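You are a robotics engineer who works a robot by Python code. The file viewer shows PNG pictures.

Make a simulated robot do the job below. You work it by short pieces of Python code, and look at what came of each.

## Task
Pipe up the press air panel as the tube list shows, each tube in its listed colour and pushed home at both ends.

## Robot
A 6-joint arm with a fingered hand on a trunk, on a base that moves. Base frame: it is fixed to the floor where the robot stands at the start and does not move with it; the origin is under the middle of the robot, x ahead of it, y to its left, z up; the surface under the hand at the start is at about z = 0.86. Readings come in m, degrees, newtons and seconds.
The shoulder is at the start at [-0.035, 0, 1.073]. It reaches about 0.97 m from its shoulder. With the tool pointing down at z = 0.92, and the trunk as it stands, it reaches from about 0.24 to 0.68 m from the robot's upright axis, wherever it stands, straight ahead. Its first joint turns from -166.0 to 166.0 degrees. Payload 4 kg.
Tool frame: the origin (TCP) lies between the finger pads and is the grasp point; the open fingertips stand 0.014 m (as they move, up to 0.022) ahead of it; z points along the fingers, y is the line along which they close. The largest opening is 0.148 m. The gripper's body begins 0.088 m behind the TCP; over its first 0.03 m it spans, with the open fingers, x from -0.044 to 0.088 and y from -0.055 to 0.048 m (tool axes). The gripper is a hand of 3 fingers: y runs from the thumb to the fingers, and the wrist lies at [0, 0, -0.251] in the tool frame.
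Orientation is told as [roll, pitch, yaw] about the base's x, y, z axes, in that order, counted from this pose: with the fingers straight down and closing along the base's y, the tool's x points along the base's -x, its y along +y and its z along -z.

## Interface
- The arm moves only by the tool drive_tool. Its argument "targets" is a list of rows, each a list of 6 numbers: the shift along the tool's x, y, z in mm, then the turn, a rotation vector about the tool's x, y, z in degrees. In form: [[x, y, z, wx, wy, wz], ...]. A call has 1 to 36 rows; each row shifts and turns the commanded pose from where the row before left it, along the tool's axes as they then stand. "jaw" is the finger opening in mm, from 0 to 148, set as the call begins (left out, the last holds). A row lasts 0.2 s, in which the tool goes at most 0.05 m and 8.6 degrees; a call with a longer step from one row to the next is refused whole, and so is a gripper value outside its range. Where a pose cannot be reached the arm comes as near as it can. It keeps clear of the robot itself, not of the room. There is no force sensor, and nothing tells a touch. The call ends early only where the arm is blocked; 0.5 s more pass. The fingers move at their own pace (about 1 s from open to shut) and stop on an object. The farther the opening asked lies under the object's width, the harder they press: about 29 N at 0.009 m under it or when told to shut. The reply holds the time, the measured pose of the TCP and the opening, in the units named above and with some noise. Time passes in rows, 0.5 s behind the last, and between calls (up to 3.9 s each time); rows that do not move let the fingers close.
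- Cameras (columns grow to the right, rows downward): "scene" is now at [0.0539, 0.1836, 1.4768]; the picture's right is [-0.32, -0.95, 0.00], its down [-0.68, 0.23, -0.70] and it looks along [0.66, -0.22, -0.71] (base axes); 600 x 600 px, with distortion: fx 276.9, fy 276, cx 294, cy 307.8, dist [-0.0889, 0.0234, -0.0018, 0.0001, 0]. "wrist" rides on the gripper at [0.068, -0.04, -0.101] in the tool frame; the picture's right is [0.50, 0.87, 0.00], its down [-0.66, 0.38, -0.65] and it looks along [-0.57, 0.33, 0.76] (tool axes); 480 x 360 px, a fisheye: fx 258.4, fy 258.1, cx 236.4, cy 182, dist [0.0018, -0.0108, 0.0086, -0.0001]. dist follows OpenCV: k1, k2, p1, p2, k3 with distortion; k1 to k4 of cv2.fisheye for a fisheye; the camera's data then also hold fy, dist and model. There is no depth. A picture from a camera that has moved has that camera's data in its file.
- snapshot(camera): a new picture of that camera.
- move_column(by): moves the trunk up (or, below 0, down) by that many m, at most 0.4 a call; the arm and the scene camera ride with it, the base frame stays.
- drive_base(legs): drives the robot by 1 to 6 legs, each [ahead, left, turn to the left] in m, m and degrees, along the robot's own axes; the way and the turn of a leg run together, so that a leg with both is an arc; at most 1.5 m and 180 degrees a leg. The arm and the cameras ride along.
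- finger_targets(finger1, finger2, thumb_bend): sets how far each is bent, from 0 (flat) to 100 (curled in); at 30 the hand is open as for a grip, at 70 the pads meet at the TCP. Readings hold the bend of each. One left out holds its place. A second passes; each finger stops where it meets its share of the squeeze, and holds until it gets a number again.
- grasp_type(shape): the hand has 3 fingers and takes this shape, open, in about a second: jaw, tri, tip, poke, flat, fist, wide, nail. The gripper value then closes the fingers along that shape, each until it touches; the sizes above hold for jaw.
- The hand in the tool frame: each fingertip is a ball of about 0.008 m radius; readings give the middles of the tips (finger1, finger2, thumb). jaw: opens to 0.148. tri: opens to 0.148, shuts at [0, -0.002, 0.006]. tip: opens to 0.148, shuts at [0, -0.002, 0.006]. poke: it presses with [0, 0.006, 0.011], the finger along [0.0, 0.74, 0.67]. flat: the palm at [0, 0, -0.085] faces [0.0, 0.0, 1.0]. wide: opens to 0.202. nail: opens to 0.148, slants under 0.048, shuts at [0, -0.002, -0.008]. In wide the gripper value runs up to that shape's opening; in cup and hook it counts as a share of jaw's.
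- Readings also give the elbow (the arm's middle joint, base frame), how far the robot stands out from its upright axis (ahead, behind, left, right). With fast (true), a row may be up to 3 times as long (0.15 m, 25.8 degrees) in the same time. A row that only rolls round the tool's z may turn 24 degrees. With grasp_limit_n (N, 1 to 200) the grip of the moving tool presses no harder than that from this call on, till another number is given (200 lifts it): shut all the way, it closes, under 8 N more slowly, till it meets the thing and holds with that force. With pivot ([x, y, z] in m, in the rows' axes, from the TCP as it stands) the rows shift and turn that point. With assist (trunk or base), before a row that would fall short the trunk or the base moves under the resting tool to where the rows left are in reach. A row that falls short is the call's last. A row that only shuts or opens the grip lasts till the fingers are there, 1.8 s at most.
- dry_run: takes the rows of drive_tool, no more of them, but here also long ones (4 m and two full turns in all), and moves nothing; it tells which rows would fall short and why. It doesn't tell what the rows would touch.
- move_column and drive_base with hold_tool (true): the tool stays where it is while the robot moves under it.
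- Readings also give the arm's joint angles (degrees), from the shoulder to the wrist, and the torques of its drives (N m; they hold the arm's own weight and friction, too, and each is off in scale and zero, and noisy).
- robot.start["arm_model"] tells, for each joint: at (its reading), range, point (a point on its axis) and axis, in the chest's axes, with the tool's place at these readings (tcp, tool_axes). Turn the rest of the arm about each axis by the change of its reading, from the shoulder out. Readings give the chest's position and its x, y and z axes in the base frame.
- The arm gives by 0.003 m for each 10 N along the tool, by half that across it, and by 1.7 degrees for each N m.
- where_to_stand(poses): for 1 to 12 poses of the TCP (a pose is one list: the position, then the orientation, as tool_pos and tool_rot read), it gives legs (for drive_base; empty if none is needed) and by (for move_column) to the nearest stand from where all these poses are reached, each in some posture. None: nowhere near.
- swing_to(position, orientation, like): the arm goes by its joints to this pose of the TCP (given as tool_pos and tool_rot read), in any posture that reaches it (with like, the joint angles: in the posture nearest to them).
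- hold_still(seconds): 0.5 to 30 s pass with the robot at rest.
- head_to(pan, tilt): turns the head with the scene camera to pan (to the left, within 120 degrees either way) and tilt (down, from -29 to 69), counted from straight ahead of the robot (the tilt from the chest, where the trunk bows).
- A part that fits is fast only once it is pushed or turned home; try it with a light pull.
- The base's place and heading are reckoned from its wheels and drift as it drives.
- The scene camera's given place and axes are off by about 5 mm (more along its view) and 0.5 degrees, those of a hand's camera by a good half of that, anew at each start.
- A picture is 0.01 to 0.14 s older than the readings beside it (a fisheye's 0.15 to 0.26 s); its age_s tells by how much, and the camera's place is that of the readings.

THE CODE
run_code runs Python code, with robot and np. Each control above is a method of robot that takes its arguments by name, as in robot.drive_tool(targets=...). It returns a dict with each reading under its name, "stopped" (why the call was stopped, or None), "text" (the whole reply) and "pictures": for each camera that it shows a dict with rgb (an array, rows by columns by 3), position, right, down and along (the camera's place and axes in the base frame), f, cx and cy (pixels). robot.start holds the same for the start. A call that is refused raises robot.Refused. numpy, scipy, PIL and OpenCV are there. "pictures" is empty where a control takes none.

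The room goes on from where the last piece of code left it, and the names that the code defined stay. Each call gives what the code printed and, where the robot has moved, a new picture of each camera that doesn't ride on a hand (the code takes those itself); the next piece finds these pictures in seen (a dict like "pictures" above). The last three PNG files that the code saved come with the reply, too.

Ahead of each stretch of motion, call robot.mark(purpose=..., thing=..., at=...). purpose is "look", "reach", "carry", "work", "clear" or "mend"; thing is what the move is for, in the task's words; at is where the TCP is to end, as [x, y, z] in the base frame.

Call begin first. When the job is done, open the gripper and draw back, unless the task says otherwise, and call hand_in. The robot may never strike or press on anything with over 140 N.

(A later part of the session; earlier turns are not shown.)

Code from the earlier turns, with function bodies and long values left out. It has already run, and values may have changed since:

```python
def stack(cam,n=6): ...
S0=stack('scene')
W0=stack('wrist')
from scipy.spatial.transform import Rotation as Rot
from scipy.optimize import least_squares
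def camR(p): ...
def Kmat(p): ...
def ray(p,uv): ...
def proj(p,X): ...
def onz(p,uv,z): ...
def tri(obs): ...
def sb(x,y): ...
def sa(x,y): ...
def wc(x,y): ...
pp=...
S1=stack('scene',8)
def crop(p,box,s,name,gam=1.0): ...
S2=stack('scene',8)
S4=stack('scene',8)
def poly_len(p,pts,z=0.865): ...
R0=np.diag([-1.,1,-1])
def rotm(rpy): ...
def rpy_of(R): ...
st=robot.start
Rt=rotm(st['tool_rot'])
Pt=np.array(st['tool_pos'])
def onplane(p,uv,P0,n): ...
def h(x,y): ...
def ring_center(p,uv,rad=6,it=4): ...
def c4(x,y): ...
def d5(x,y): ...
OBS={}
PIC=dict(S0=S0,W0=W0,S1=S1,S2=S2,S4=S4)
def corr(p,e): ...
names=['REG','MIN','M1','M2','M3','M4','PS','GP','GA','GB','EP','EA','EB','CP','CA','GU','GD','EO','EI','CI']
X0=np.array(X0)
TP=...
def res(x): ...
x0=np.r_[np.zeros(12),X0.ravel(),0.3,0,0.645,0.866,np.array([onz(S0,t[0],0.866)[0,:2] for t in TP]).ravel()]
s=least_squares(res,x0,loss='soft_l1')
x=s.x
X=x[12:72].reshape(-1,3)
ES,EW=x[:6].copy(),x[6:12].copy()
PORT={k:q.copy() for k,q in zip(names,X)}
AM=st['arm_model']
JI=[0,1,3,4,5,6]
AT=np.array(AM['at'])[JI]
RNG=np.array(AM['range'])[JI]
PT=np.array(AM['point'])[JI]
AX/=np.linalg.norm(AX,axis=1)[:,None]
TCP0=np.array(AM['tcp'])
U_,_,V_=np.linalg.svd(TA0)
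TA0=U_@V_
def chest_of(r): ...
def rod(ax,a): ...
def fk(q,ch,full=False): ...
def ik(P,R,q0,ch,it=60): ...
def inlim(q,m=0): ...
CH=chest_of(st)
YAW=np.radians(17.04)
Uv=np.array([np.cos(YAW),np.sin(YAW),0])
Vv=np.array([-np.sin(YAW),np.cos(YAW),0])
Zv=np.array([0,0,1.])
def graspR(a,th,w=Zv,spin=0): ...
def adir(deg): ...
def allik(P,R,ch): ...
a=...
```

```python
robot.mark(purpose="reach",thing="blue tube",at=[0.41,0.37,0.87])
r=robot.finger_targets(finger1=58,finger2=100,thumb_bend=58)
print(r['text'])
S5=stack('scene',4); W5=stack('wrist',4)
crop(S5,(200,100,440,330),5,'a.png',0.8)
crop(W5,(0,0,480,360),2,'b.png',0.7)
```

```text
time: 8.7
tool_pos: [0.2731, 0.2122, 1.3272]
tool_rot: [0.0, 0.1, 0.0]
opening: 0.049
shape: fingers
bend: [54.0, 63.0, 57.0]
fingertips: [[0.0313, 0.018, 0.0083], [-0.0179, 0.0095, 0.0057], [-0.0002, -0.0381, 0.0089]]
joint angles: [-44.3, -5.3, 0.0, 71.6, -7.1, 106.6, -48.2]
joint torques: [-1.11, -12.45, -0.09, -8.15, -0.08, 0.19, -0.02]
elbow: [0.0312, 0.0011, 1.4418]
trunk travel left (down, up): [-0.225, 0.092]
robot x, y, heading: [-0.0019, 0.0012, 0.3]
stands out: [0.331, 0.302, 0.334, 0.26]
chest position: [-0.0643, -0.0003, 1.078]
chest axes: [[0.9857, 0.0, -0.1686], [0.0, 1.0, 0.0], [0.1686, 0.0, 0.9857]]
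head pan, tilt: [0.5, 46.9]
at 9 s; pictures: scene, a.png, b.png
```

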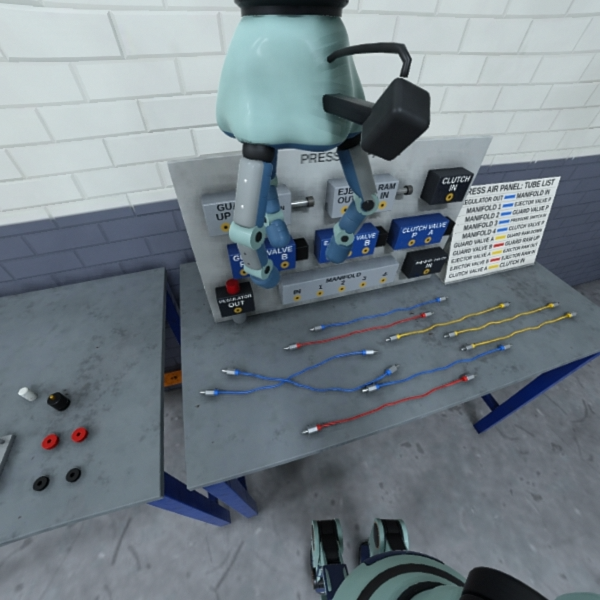

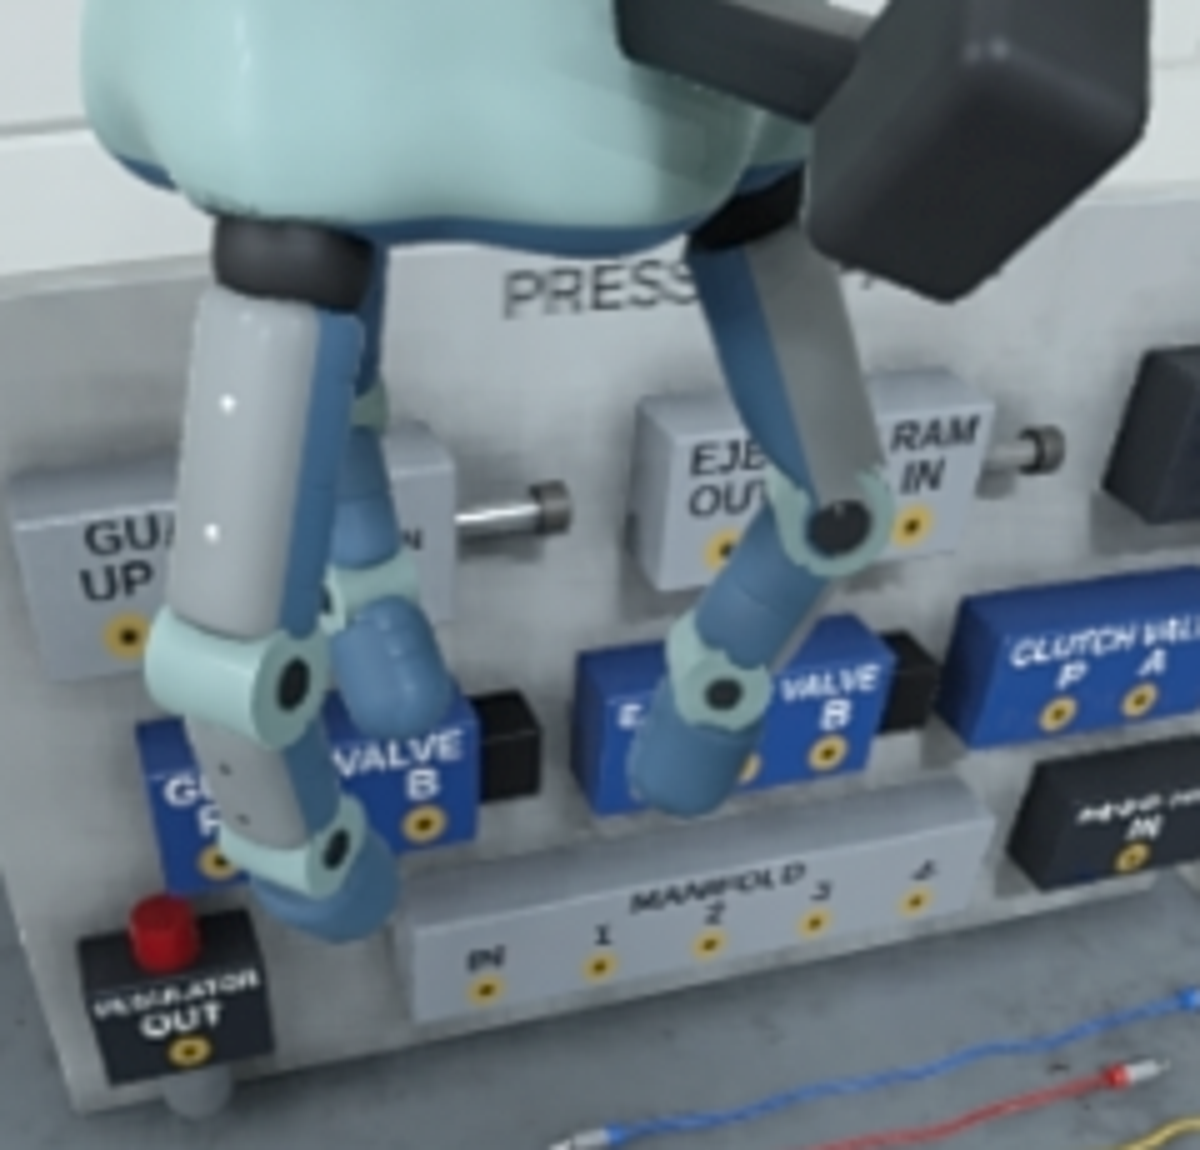

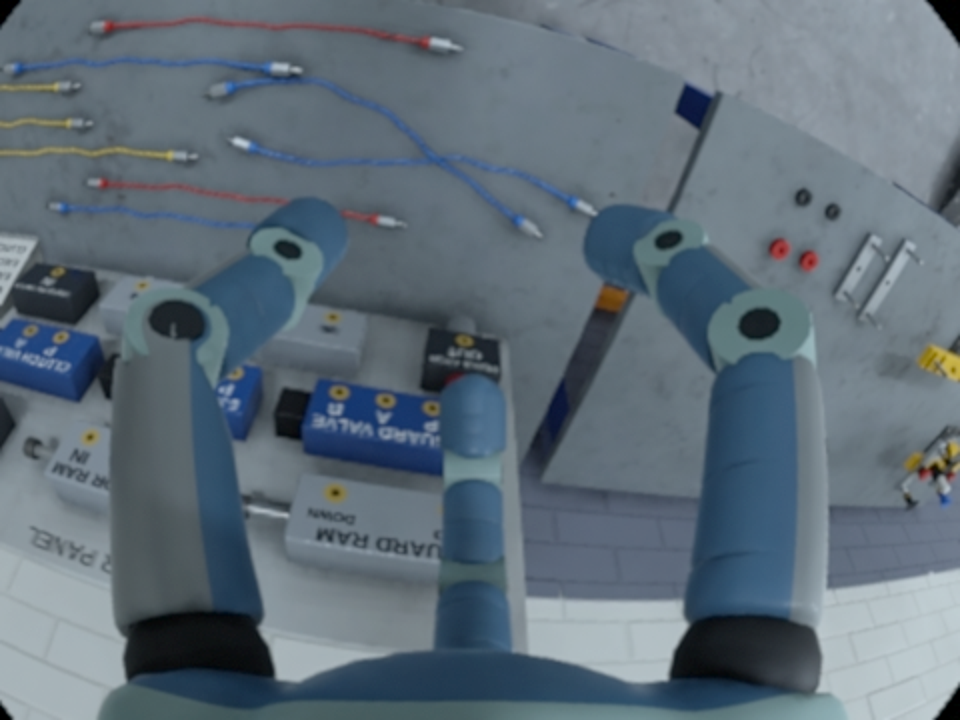

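```python
print({k:v for k,v in S4.items() if k!='rgb'}); print({k:v for k,v in S5.items() if k!='rgb'})
print({k:v for k,v in seen['scene'].items() if k!='rgb'})
r=robot.hold_still(seconds=0.5); print(r['text'])
S5=stack('scene',4); W5=stack('wrist',4)
print({k:v for k,v in S5.items() if k!='rgb'})
crop(S5,(200,100,440,330),5,'a.png',0.8)
crop(W5,(0,0,480,360),2,'b.png',0.7)
```

```text
{'position': array([0.0571, 0.2108, 1.4749]), 'right': array([ 0.0096, -1.    ,  0.    ]), 'down': array([-0.7303, -0.007 , -0.6831]), 'along': array([ 0.6831,  0.0066, -0.7303]), 'f': 276.9, 'cx': 294.0, 'cy': 307.8, 'fy': 276.0, 'dist': array([-0.0889,  0.0234, -0.0018,  0.0001,  0.    ]), 'model': 'radial', 'age_s': 0.023}
{'position': array([0.0571, 0.2108, 1.4749]), 'right': array([ 0.0095, -1.    ,  0.    ]), 'down': array([-0.7303, -0.0069, -0.6831]), 'along': array([ 0.6831,  0.0065, -0.7303]), 'f': 276.9, 'cx': 294.0, 'cy': 307.8, 'fy': 276.0, 'dist': array([-0.0889,  0.0234, -0.0018,  0.0001,  0.    ]), 'model': 'radial', 'age_s': 0.021}
{'position': array([0.0571, 0.2108, 1.4749]), 'right': array([ 0.0095, -1.    ,  0.    ]), 'down': array([-0.7303, -0.0069, -0.6831]), 'along': array([ 0.6831,  0.0065, -0.7303]), 'f': 276.9, 'cx': 294.0, 'cy': 307.8, 'fy': 276.0, 'dist': array([-0.0889,  0.0234, -0.0018,  0.0001,  0.    ]), 'model': 'radial', 'age_s': 0.021}
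time: 9.2
tool_pos: [0.2731, 0.2122, 1.3272]
tool_rot: [0.0, 0.1, 0.0]
opening: 0.0405
shape: fingers
bend: [57.0, 80.0, 57.0]
fingertips: [[0.0278, 0.0156, 0.0062], [0.0074, -0.0035, -0.0098], [-0.0001, -0.0325, 0.0059]]
joint angles: [-44.3, -5.3, 0.0, 71.6, -7.1, 106.6, -48.2]
joint torques: [-0.95, -12.55, -0.15, -8.06, -0.05, 0.17, -0.05]
elbow: [0.0312, 0.0011, 1.4418]
trunk travel left (down, up): [-0.225, 0.092]
robot x, y, heading: [-0.0019, 0.0012, 0.3]
stands out: [0.327, 0.302, 0.334, 0.26]
chest position: [-0.0643, -0.0003, 1.078]
chest axes: [[0.9857, 0.0, -0.1686], [0.0, 1.0, 0.0], [0.1686, 0.0, 0.9857]]
head pan, tilt: [0.5, 46.9]
{'position': array([0.0571, 0.2108, 1.4749]), 'right': array([ 0.0095, -1.    ,  0.    ]), 'down': array([-0.7303, -0.0069, -0.6831]), 'along': array([ 0.6831,  0.0065, -0.7303]), 'f': 276.9, 'cx': 294.0, 'cy': 307.8, 'fy': 276.0, 'dist': array([-0.0889,  0.0234, -0.0018,  0.0001,  0.    ]), 'model': 'radial', 'age_s': 0.029}
at 9 s; pictures: scene, a.png, b.png
```

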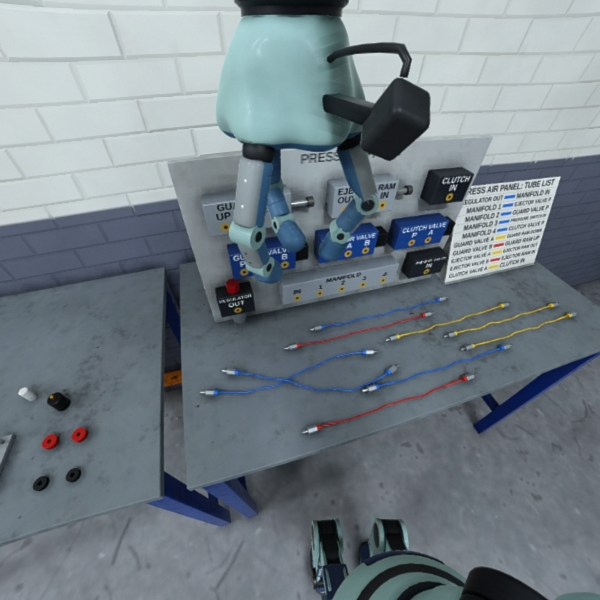

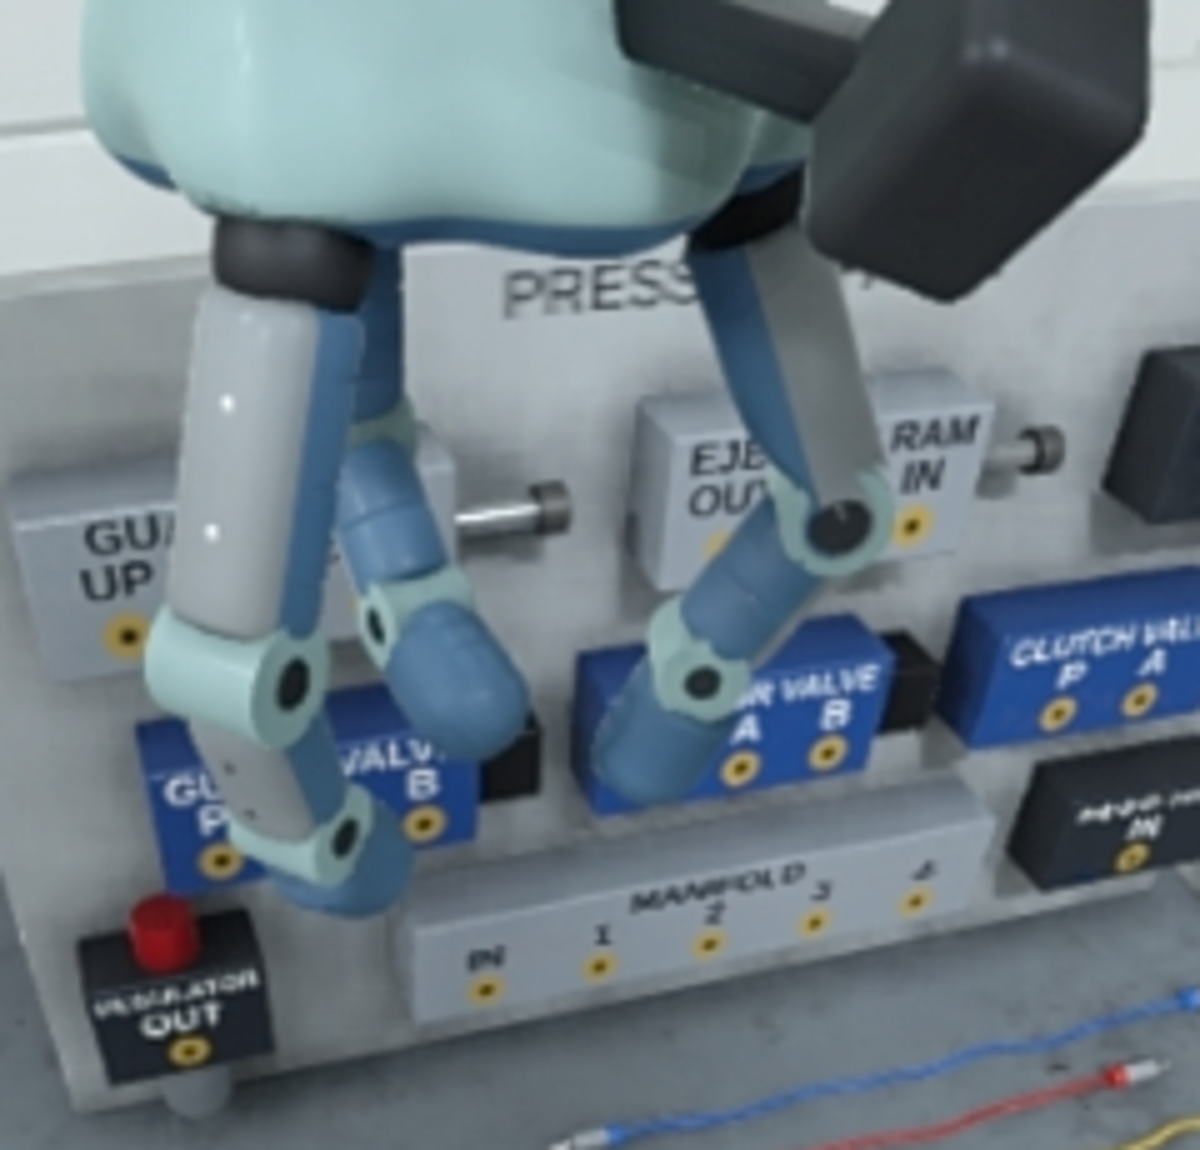

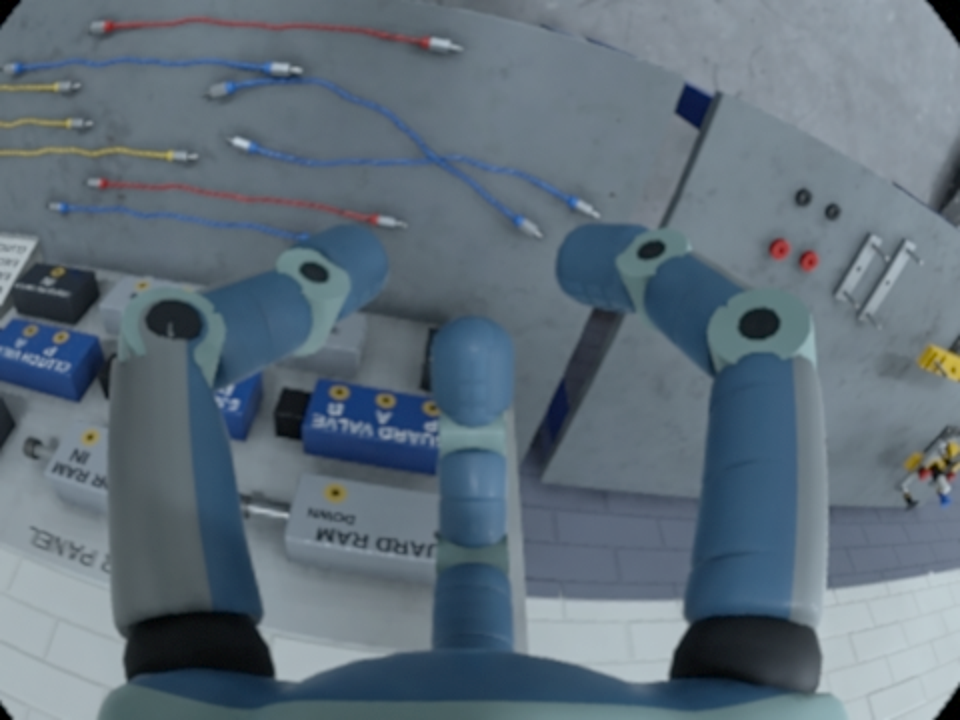

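```python
for nm,uv in [('pip',(838,527)),('dip',(702,681)),('tip',(635,770))]:
    X=onplane(corr(S5,ES),d5(*uv),Pt+Rt@np.array([0.009,0,0]),Rt[:,0])[0]; print(nm,Rt.T@(X-Pt))
def PUV(u,v,z): return u*Uv+v*Vv+z*Zv
def uvz(P): P=np.array(P); return np.array([P@Uv,P@Vv,P@Zv]).T
def famq(P,R,ch):
    o=allik(np.array(P),R,ch)
    if o is None: return None
    return [q for q in o if q[4]>0][0]
for dz in (0.09,0,-0.1,-0.2):
    ch=(CH[0]+[0,0,dz],CH[1]); print('dz',dz); th=40
    for nm,P,a in [('topL',[.41,.37,.87],adir(82)),('topR',[.42,-.03,.87],adir(-50)),('rfrontL',[.267,.18,.87],adir(107)),('rfrontR',[.395,-.23,.87],adir(-73)),('y3L',[.485,-.26,.87],adir(107)),('rbackR',[.61,-.19,.87],adir(-73))]+[(k,PORT[k]-0.02*Uv,Uv) for k in ('REG','MIN','M2','PS','GP','EP','CA','GU','EO','CI')]:
        print('  ',nm,famq(P,graspR(a,th,spin=-60),ch))
```

```text
pip [ 0.009  -0.0596 -0.0421]
dip [ 0.009  -0.0419 -0.014 ]
tip [ 0.009  -0.0322  0.0045]
dz 0.09
   topL [-26.  42. 109.  96.  29. -27.]
   topR [ -14.   35.  129. -108.   40.  -70.]
   rfrontL [ -4.  35. 132.  72.  40. -54.]
   rfrontR [  11.   36.  125. -107.   35.  -73.]
   y3L [ 36.  73.  36.  28.  97. -29.]
   rbackR [   3.   53.   78.  -62.   43. -122.]
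   REG [ -37.   36.  104. -112.   18. -115.]
   MIN [ -19.   32.  110. -165.   12.  -76.]
   M2 [ -3.  33. 107. 135.  12. -27.]
   PS [23. 48. 74. 64. 31. 29.]
   GP [ -35.   22.  105.  -69.   17. -162.]
   EP [ -9.  19. 108.  42.   6.  71.]
   CA [21. 33. 81. 53. 33. 44.]
   GU [-39.  14.  95. -39.  30. 168.]
   EO [-6. 10. 99. 16. 23. 97.]
   CI [23. 29. 69. 39. 47. 61.]
dz 0
   topL [-27.  30. 111.  79.  29.  -8.]
   topR [-15.  21. 132. -93.  38. -89.]
   rfrontL [ -4.  19. 134.  60.  45. -37.]
   rfrontR [ 11.  22. 127. -90.  33. -94.]
   y3L [ 36.  64.  41.  28. 102. -27.]
   rbackR [   3.   43.   81.  -55.   46. -131.]
   REG [ -38.   26.  103.  -79.   18. -150.]
   MIN [ -19.   22.  110.  -96.    4. -144.]
   M2 [ -3.  23. 107.  77.   9.  32.]
   PS [24. 40. 74. 53. 36. 42.]
   GP [-36.  15.  99. -42.  25. 170.]
   EP [ -9.  11. 102.  13.  18. 101.]
   CA [21. 28. 76. 42. 41. 57.]
   GU [-40.  11.  85. -29.  42. 156.]
   EO [ -7.   6.  89.  10.  37. 103.]
   CI [23. 28. 56. 33. 58. 71.]
dz -0.1
   topL [-28.  19. 109.  59.  33.  17.]
   topR [ -16.    6.  130.  -72.   41. -115.]
   rfrontL [ -5.   4. 132.  48.  56. -18.]
   rfrontR [  12.    9.  125.  -68.   36. -121.]
   y3L [ 37.  57.  37.  29. 111. -23.]
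   rbackR [   4.   34.   79.  -48.   53. -142.]
   REG [-39.  18.  98. -49.  25. 179.]
   MIN [-20.  12. 105. -17.  14. 136.]
   M2 [ -3.  14. 102.  29.  18.  81.]
   PS [24. 34. 68. 43. 44. 55.]
   GP [-37.  10.  89. -29.  38. 155.]
   EP [-10.   6.  92.   7.  33. 108.]
   CA [22. 25. 64. 34. 54. 69.]
   GU [-42.  11.  68. -24.  58. 148.]
   EO [ -7.   6.  72.   7.  53. 107.]
   CI [24. 37. 21. 28. 81. 84.]
dz -0.2
   topL [-29.  11. 103.  43.  41.  36.]
   topR [ -17.   -5.  123.  -56.   49. -137.]
   rfrontL [ -5.  -7. 126.  42.  68.  -4.]
   rfrontR [  12.   -1.  119.  -50.   44. -144.]
   y3L None
   rbackR [   4.   28.   72.  -42.   62. -152.]
   REG [-41.  12.  89. -34.  37. 162.]
   MIN [-21.   7.  96. -10.  29. 129.]
   M2 [-3.  8. 92. 16. 32. 95.]
   PS [25. 32. 56. 36. 56. 66.]
   GP [-39.   9.  73. -23.  53. 147.]
   EP [-10.   5.  77.   4.  49. 111.]
   CA [23. 28. 41. 29. 70. 80.]
   GU [-43.  20.  37. -22.  79. 140.]
   EO [ -7.  13.  45.   6.  73. 110.]
   CI None
at 9 s; pictures: none, as the robot has not moved
```

```python
robot.mark(purpose="reach",thing="blue tube",at=[0.41,0.37,0.87])
r=robot.move_column(by=-0.12); print(r['text'])
LAST=r
S6=stack('scene',6); W6=stack('wrist',6)
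crop(S6,(0,0,600,600),2,'a.png',0.9)
crop(W6,(0,0,480,360),3,'b.png',0.7)
print({k:v for k,v in S6.items() if k!='rgb'})
```

```text
time: 11.2
tool_pos: [0.2788, 0.2122, 1.2031]
tool_rot: [0.1, 0.4, 0.0]
opening: 0.0336
shape: fingers
bend: [57.0, 100.0, 59.0]
fingertips: [[0.0278, 0.0156, 0.0062], [0.018, -0.0107, -0.046], [-0.0007, -0.023, -0.0009]]
joint angles: [-46.8, -6.9, 0.0, 72.3, -9.0, 106.2, -46.3]
joint torques: [-0.81, -12.98, -0.17, -7.51, 0.03, 0.16, -0.09]
elbow: [0.0407, -0.0045, 1.3214]
trunk travel left (down, up): [-0.105, 0.212]
robot x, y, heading: [-0.0019, 0.0012, 0.3]
stands out: [0.335, 0.318, 0.334, 0.26]
chest position: [-0.0622, -0.0003, 0.9613]
chest axes: [[0.977, 0.0, -0.2134], [0.0, 1.0, 0.0], [0.2134, 0.0, 0.977]]
head pan, tilt: [0.5, 46.9]
{'position': array([0.0749, 0.2107, 1.3564]), 'right': array([ 0.0095, -1.    ,  0.    ]), 'down': array([-0.7302, -0.0069, -0.6832]), 'along': array([ 0.6832,  0.0065, -0.7302]), 'f': 276.9, 'cx': 294.0, 'cy': 307.8, 'fy': 276.0, 'dist': array([-0.0889,  0.0234, -0.0018,  0.0001,  0.    ]), 'model': 'radial', 'age_s': 0.03}
at 11 s; pictures: scene, a.png, b.png
```

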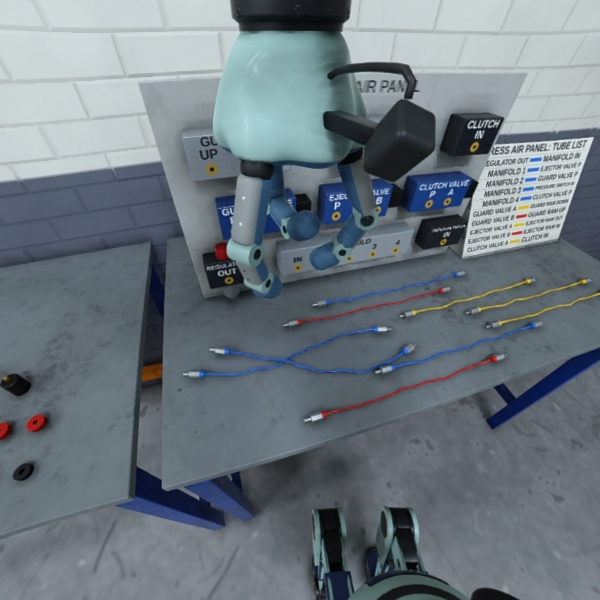

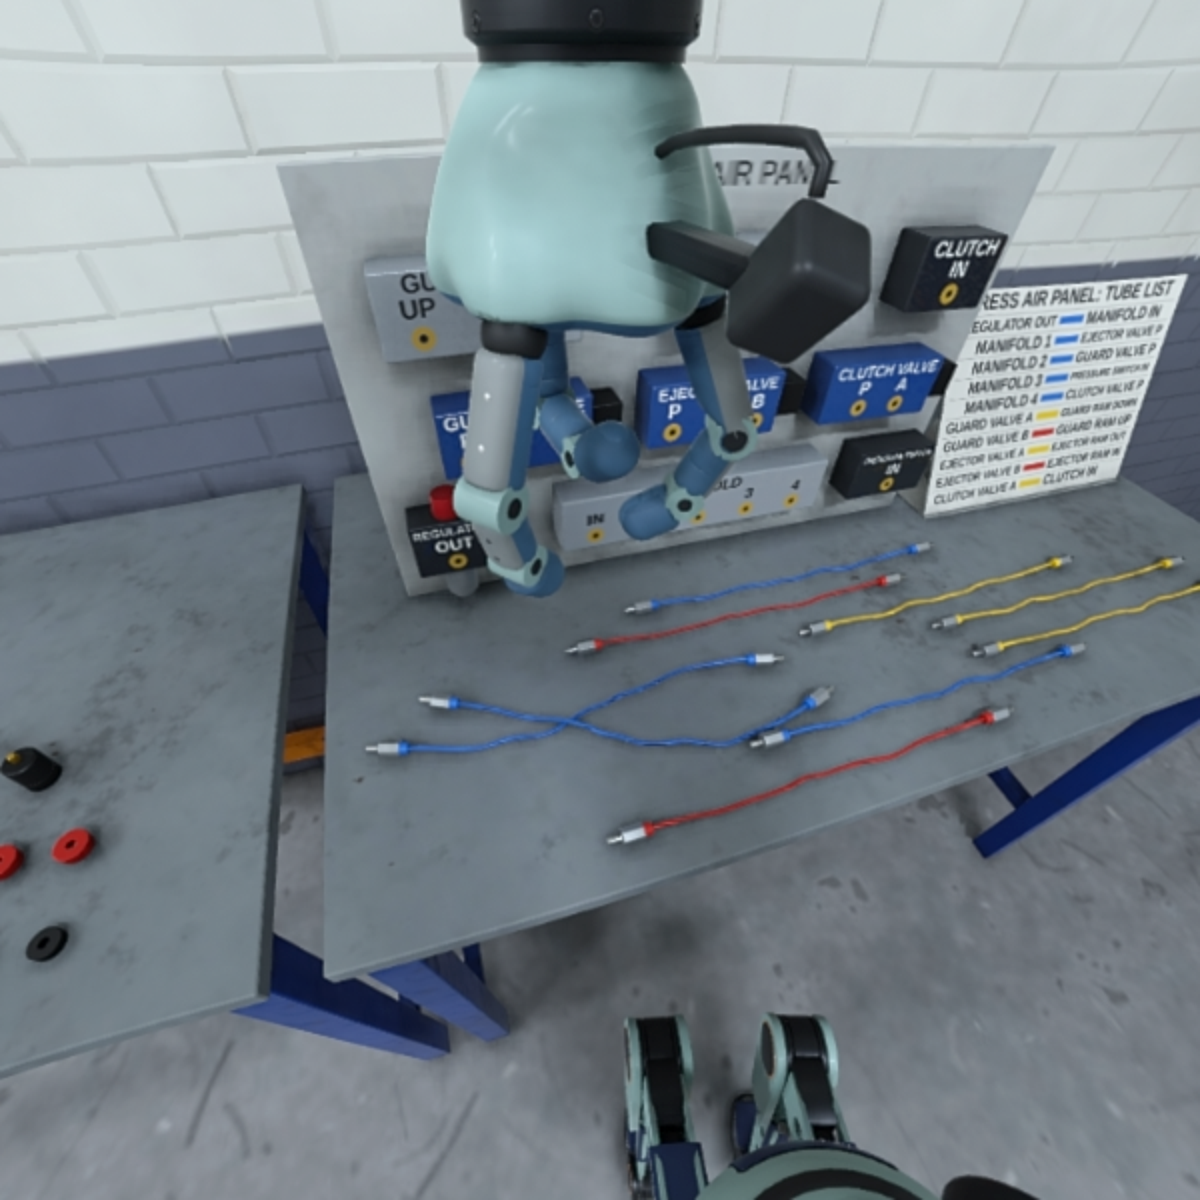

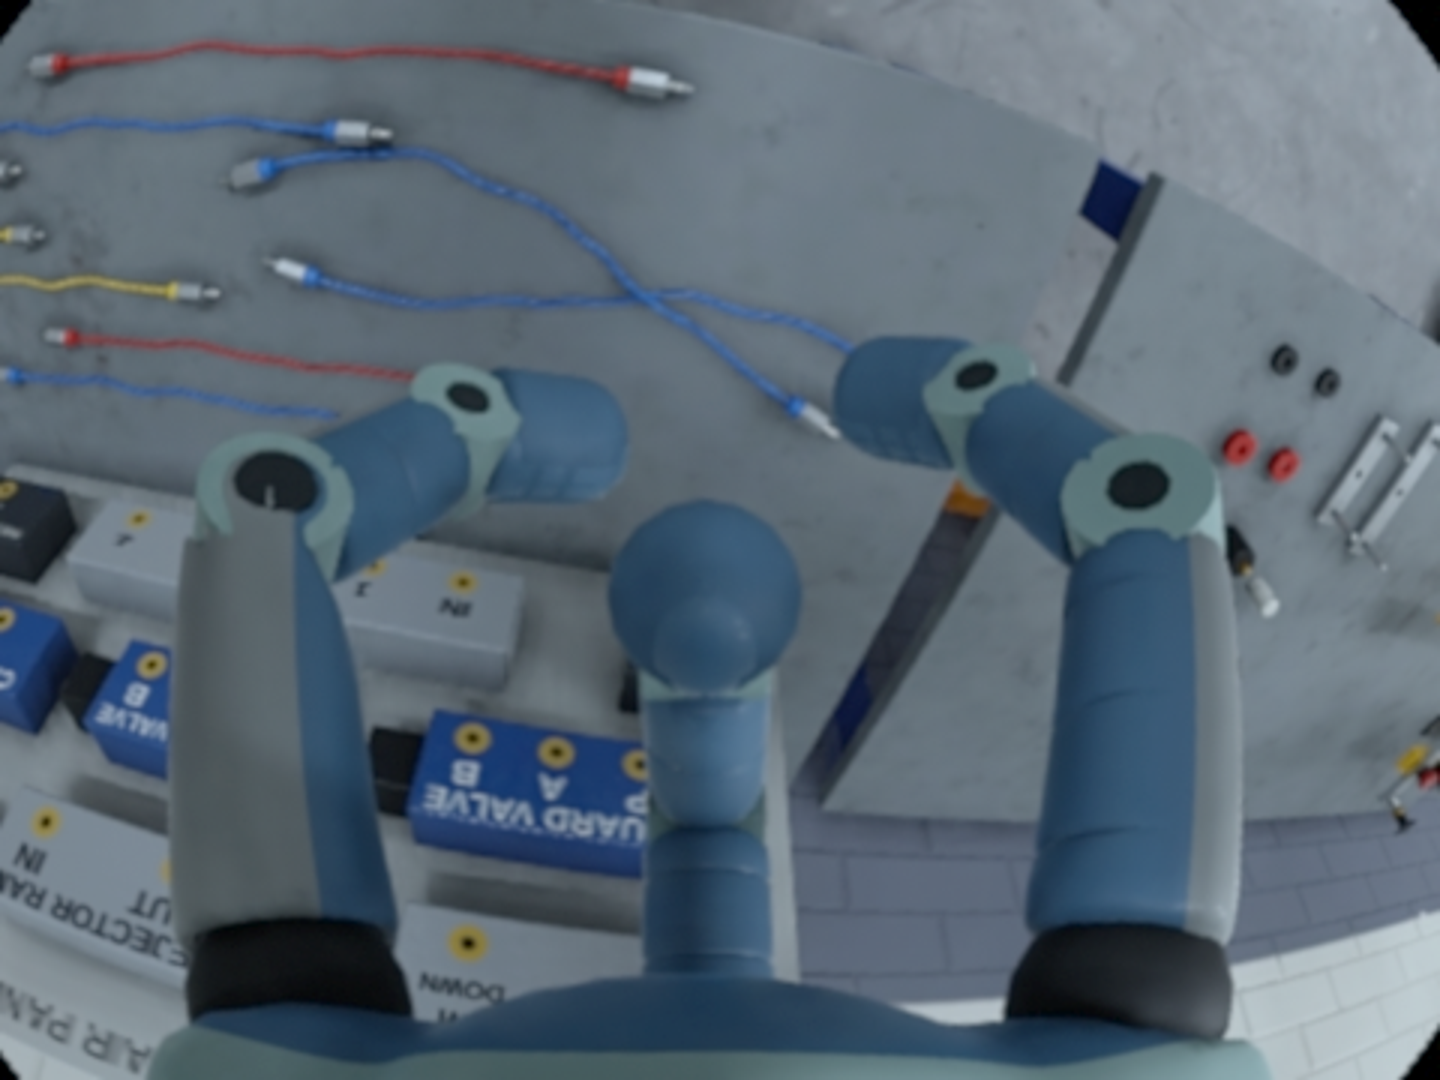

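```python
r=robot.finger_targets(finger1=60,thumb_bend=60); print(r['bend'],r['fingertips'],r['opening'])
W7=stack('wrist',4); S7=stack('scene',4)
crop(W7,(0,0,480,360),3,'b.png',0.7)
crop(S7,(200,130,440,330),5,'a.png',0.8)
crop(S6,(455,130,600,265),9,'c.png',1)
```

```text
[60.0, 100.0, 61.0] [[0.0234, 0.0126, 0.0058], [0.018, -0.0107, -0.046], [-0.0002, -0.0189, -0.0008]] 0.0245
at 12 s; pictures: scene, b.png, a.png, c.png
```

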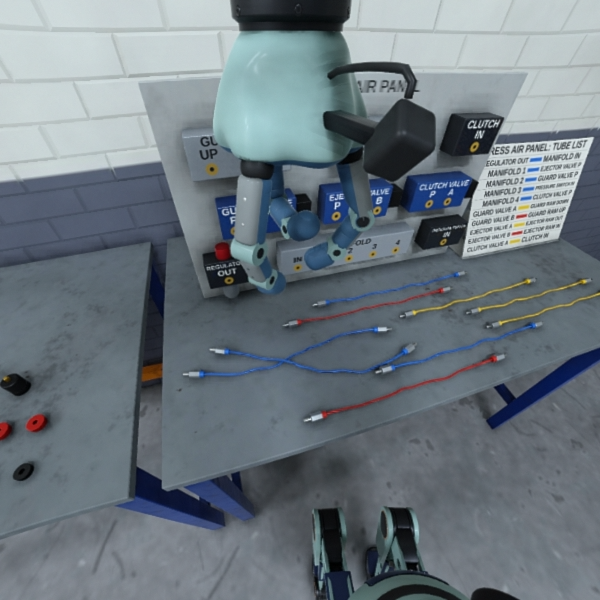

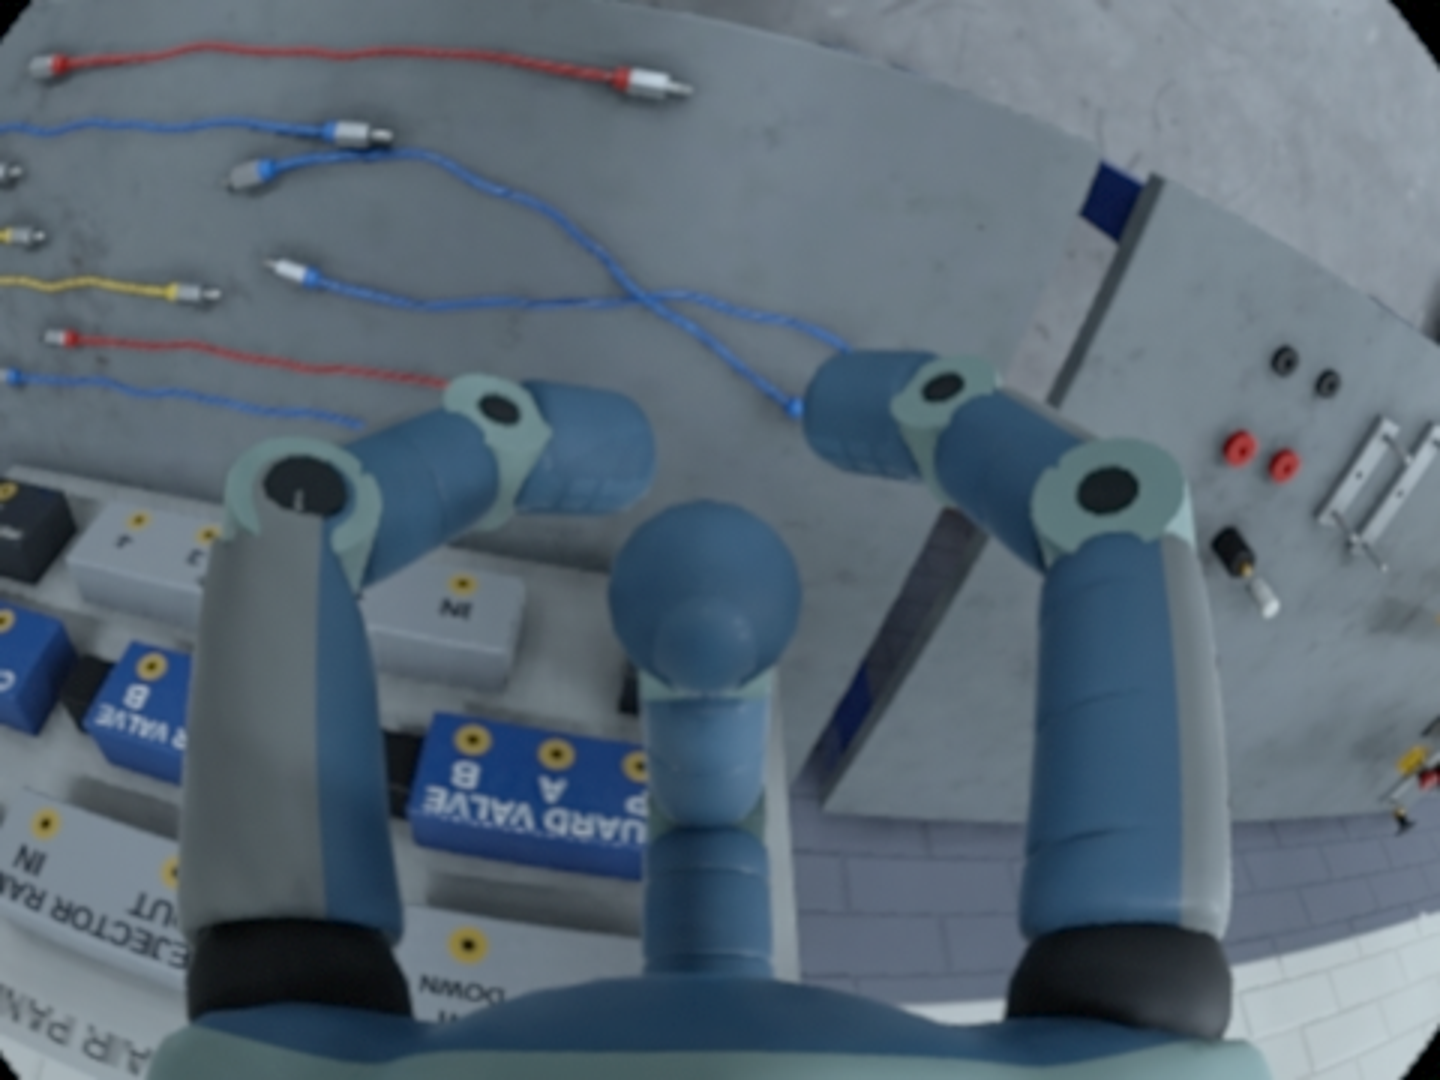

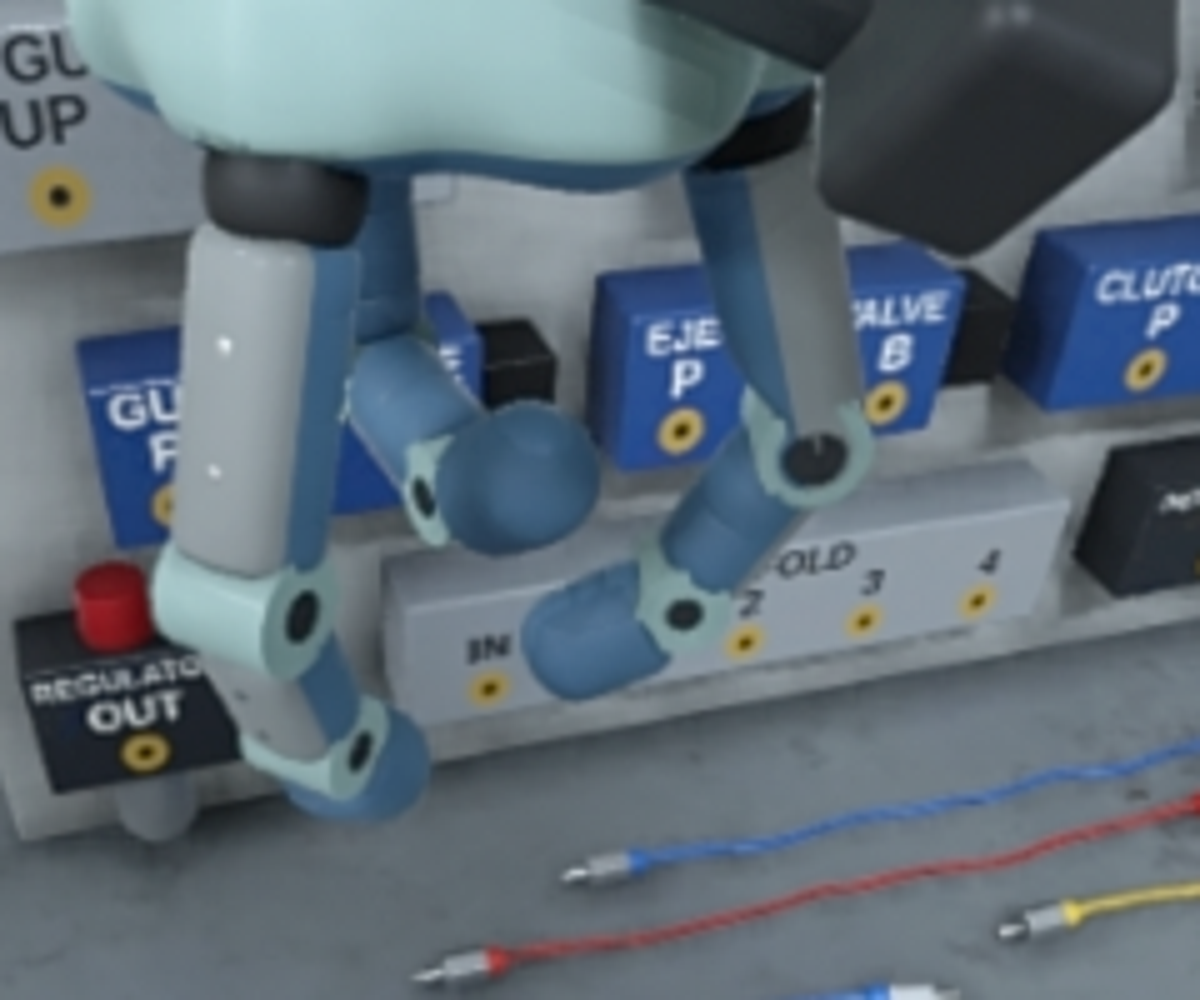

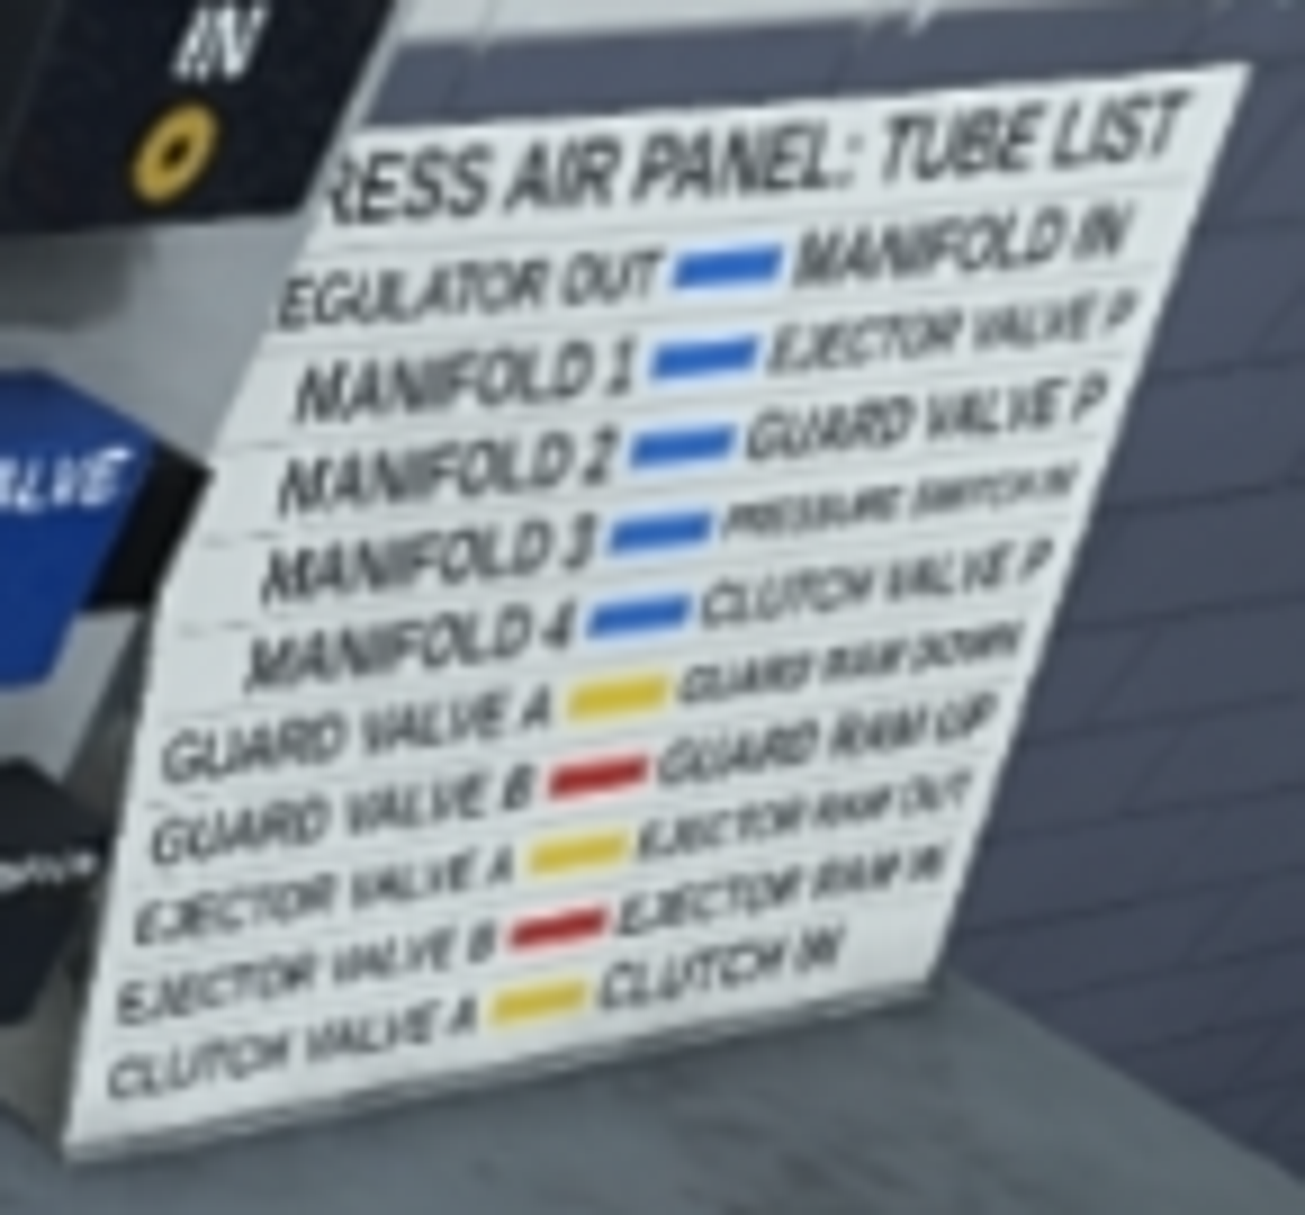

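```python
r=robot.finger_targets(finger1=59,finger2=86,thumb_bend=59); print(r['bend'],r['fingertips'],r['opening'])
W7=stack('wrist',4); S7=stack('scene',4)
crop(W7,(0,0,480,360),2,'b.png',0.7)
crop(S7,(200,130,440,330),4,'a.png',0.8)
```

```text
[59.0, 87.0, 60.0] [[0.0252, 0.0135, 0.0059], [0.0129, -0.0067, -0.0202], [0.0001, -0.0198, -0.0005]] 0.028
at 13 s; pictures: scene, b.png, a.png
```

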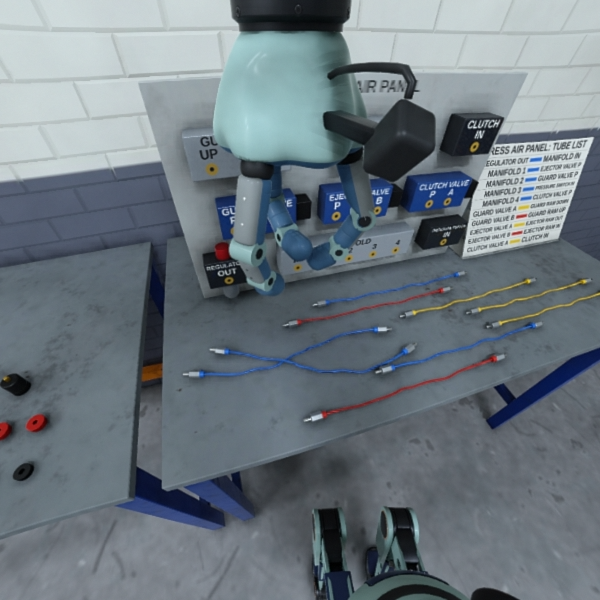

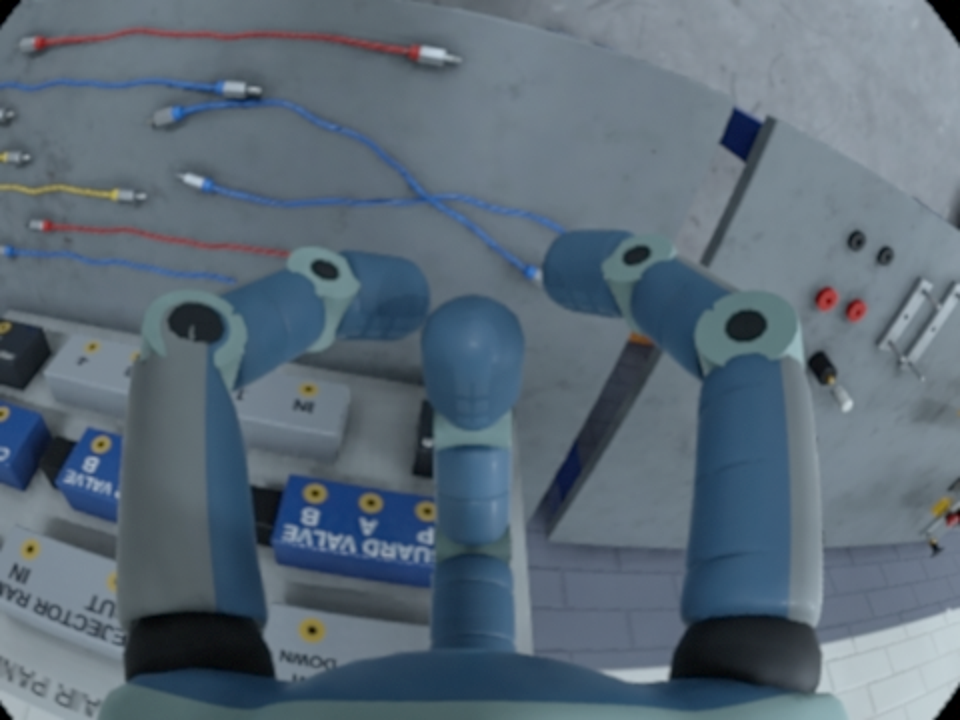

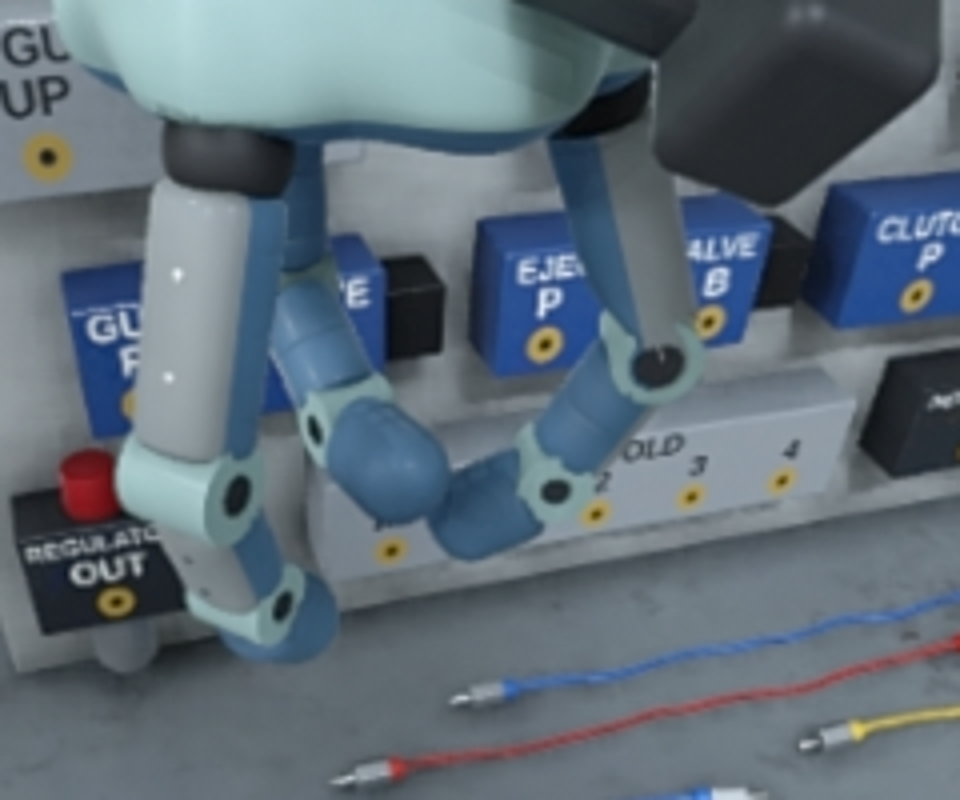

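```python
r=robot.finger_targets(thumb_bend=52); print(r['bend'],r['fingertips'],r['opening'])
W7=stack('wrist',4); S7=stack('scene',4)
crop(W7,(0,0,480,360),2,'b.png',0.7)
crop(S7,(200,130,440,330),4,'a.png',0.8)
```

```text
[59.0, 86.0, 41.0] [[0.0252, 0.0135, 0.0059], [0.0123, -0.0064, -0.0197], [0.0003, -0.0326, -0.0008]] 0.0378
at 14 s; pictures: scene, b.png, a.png
```

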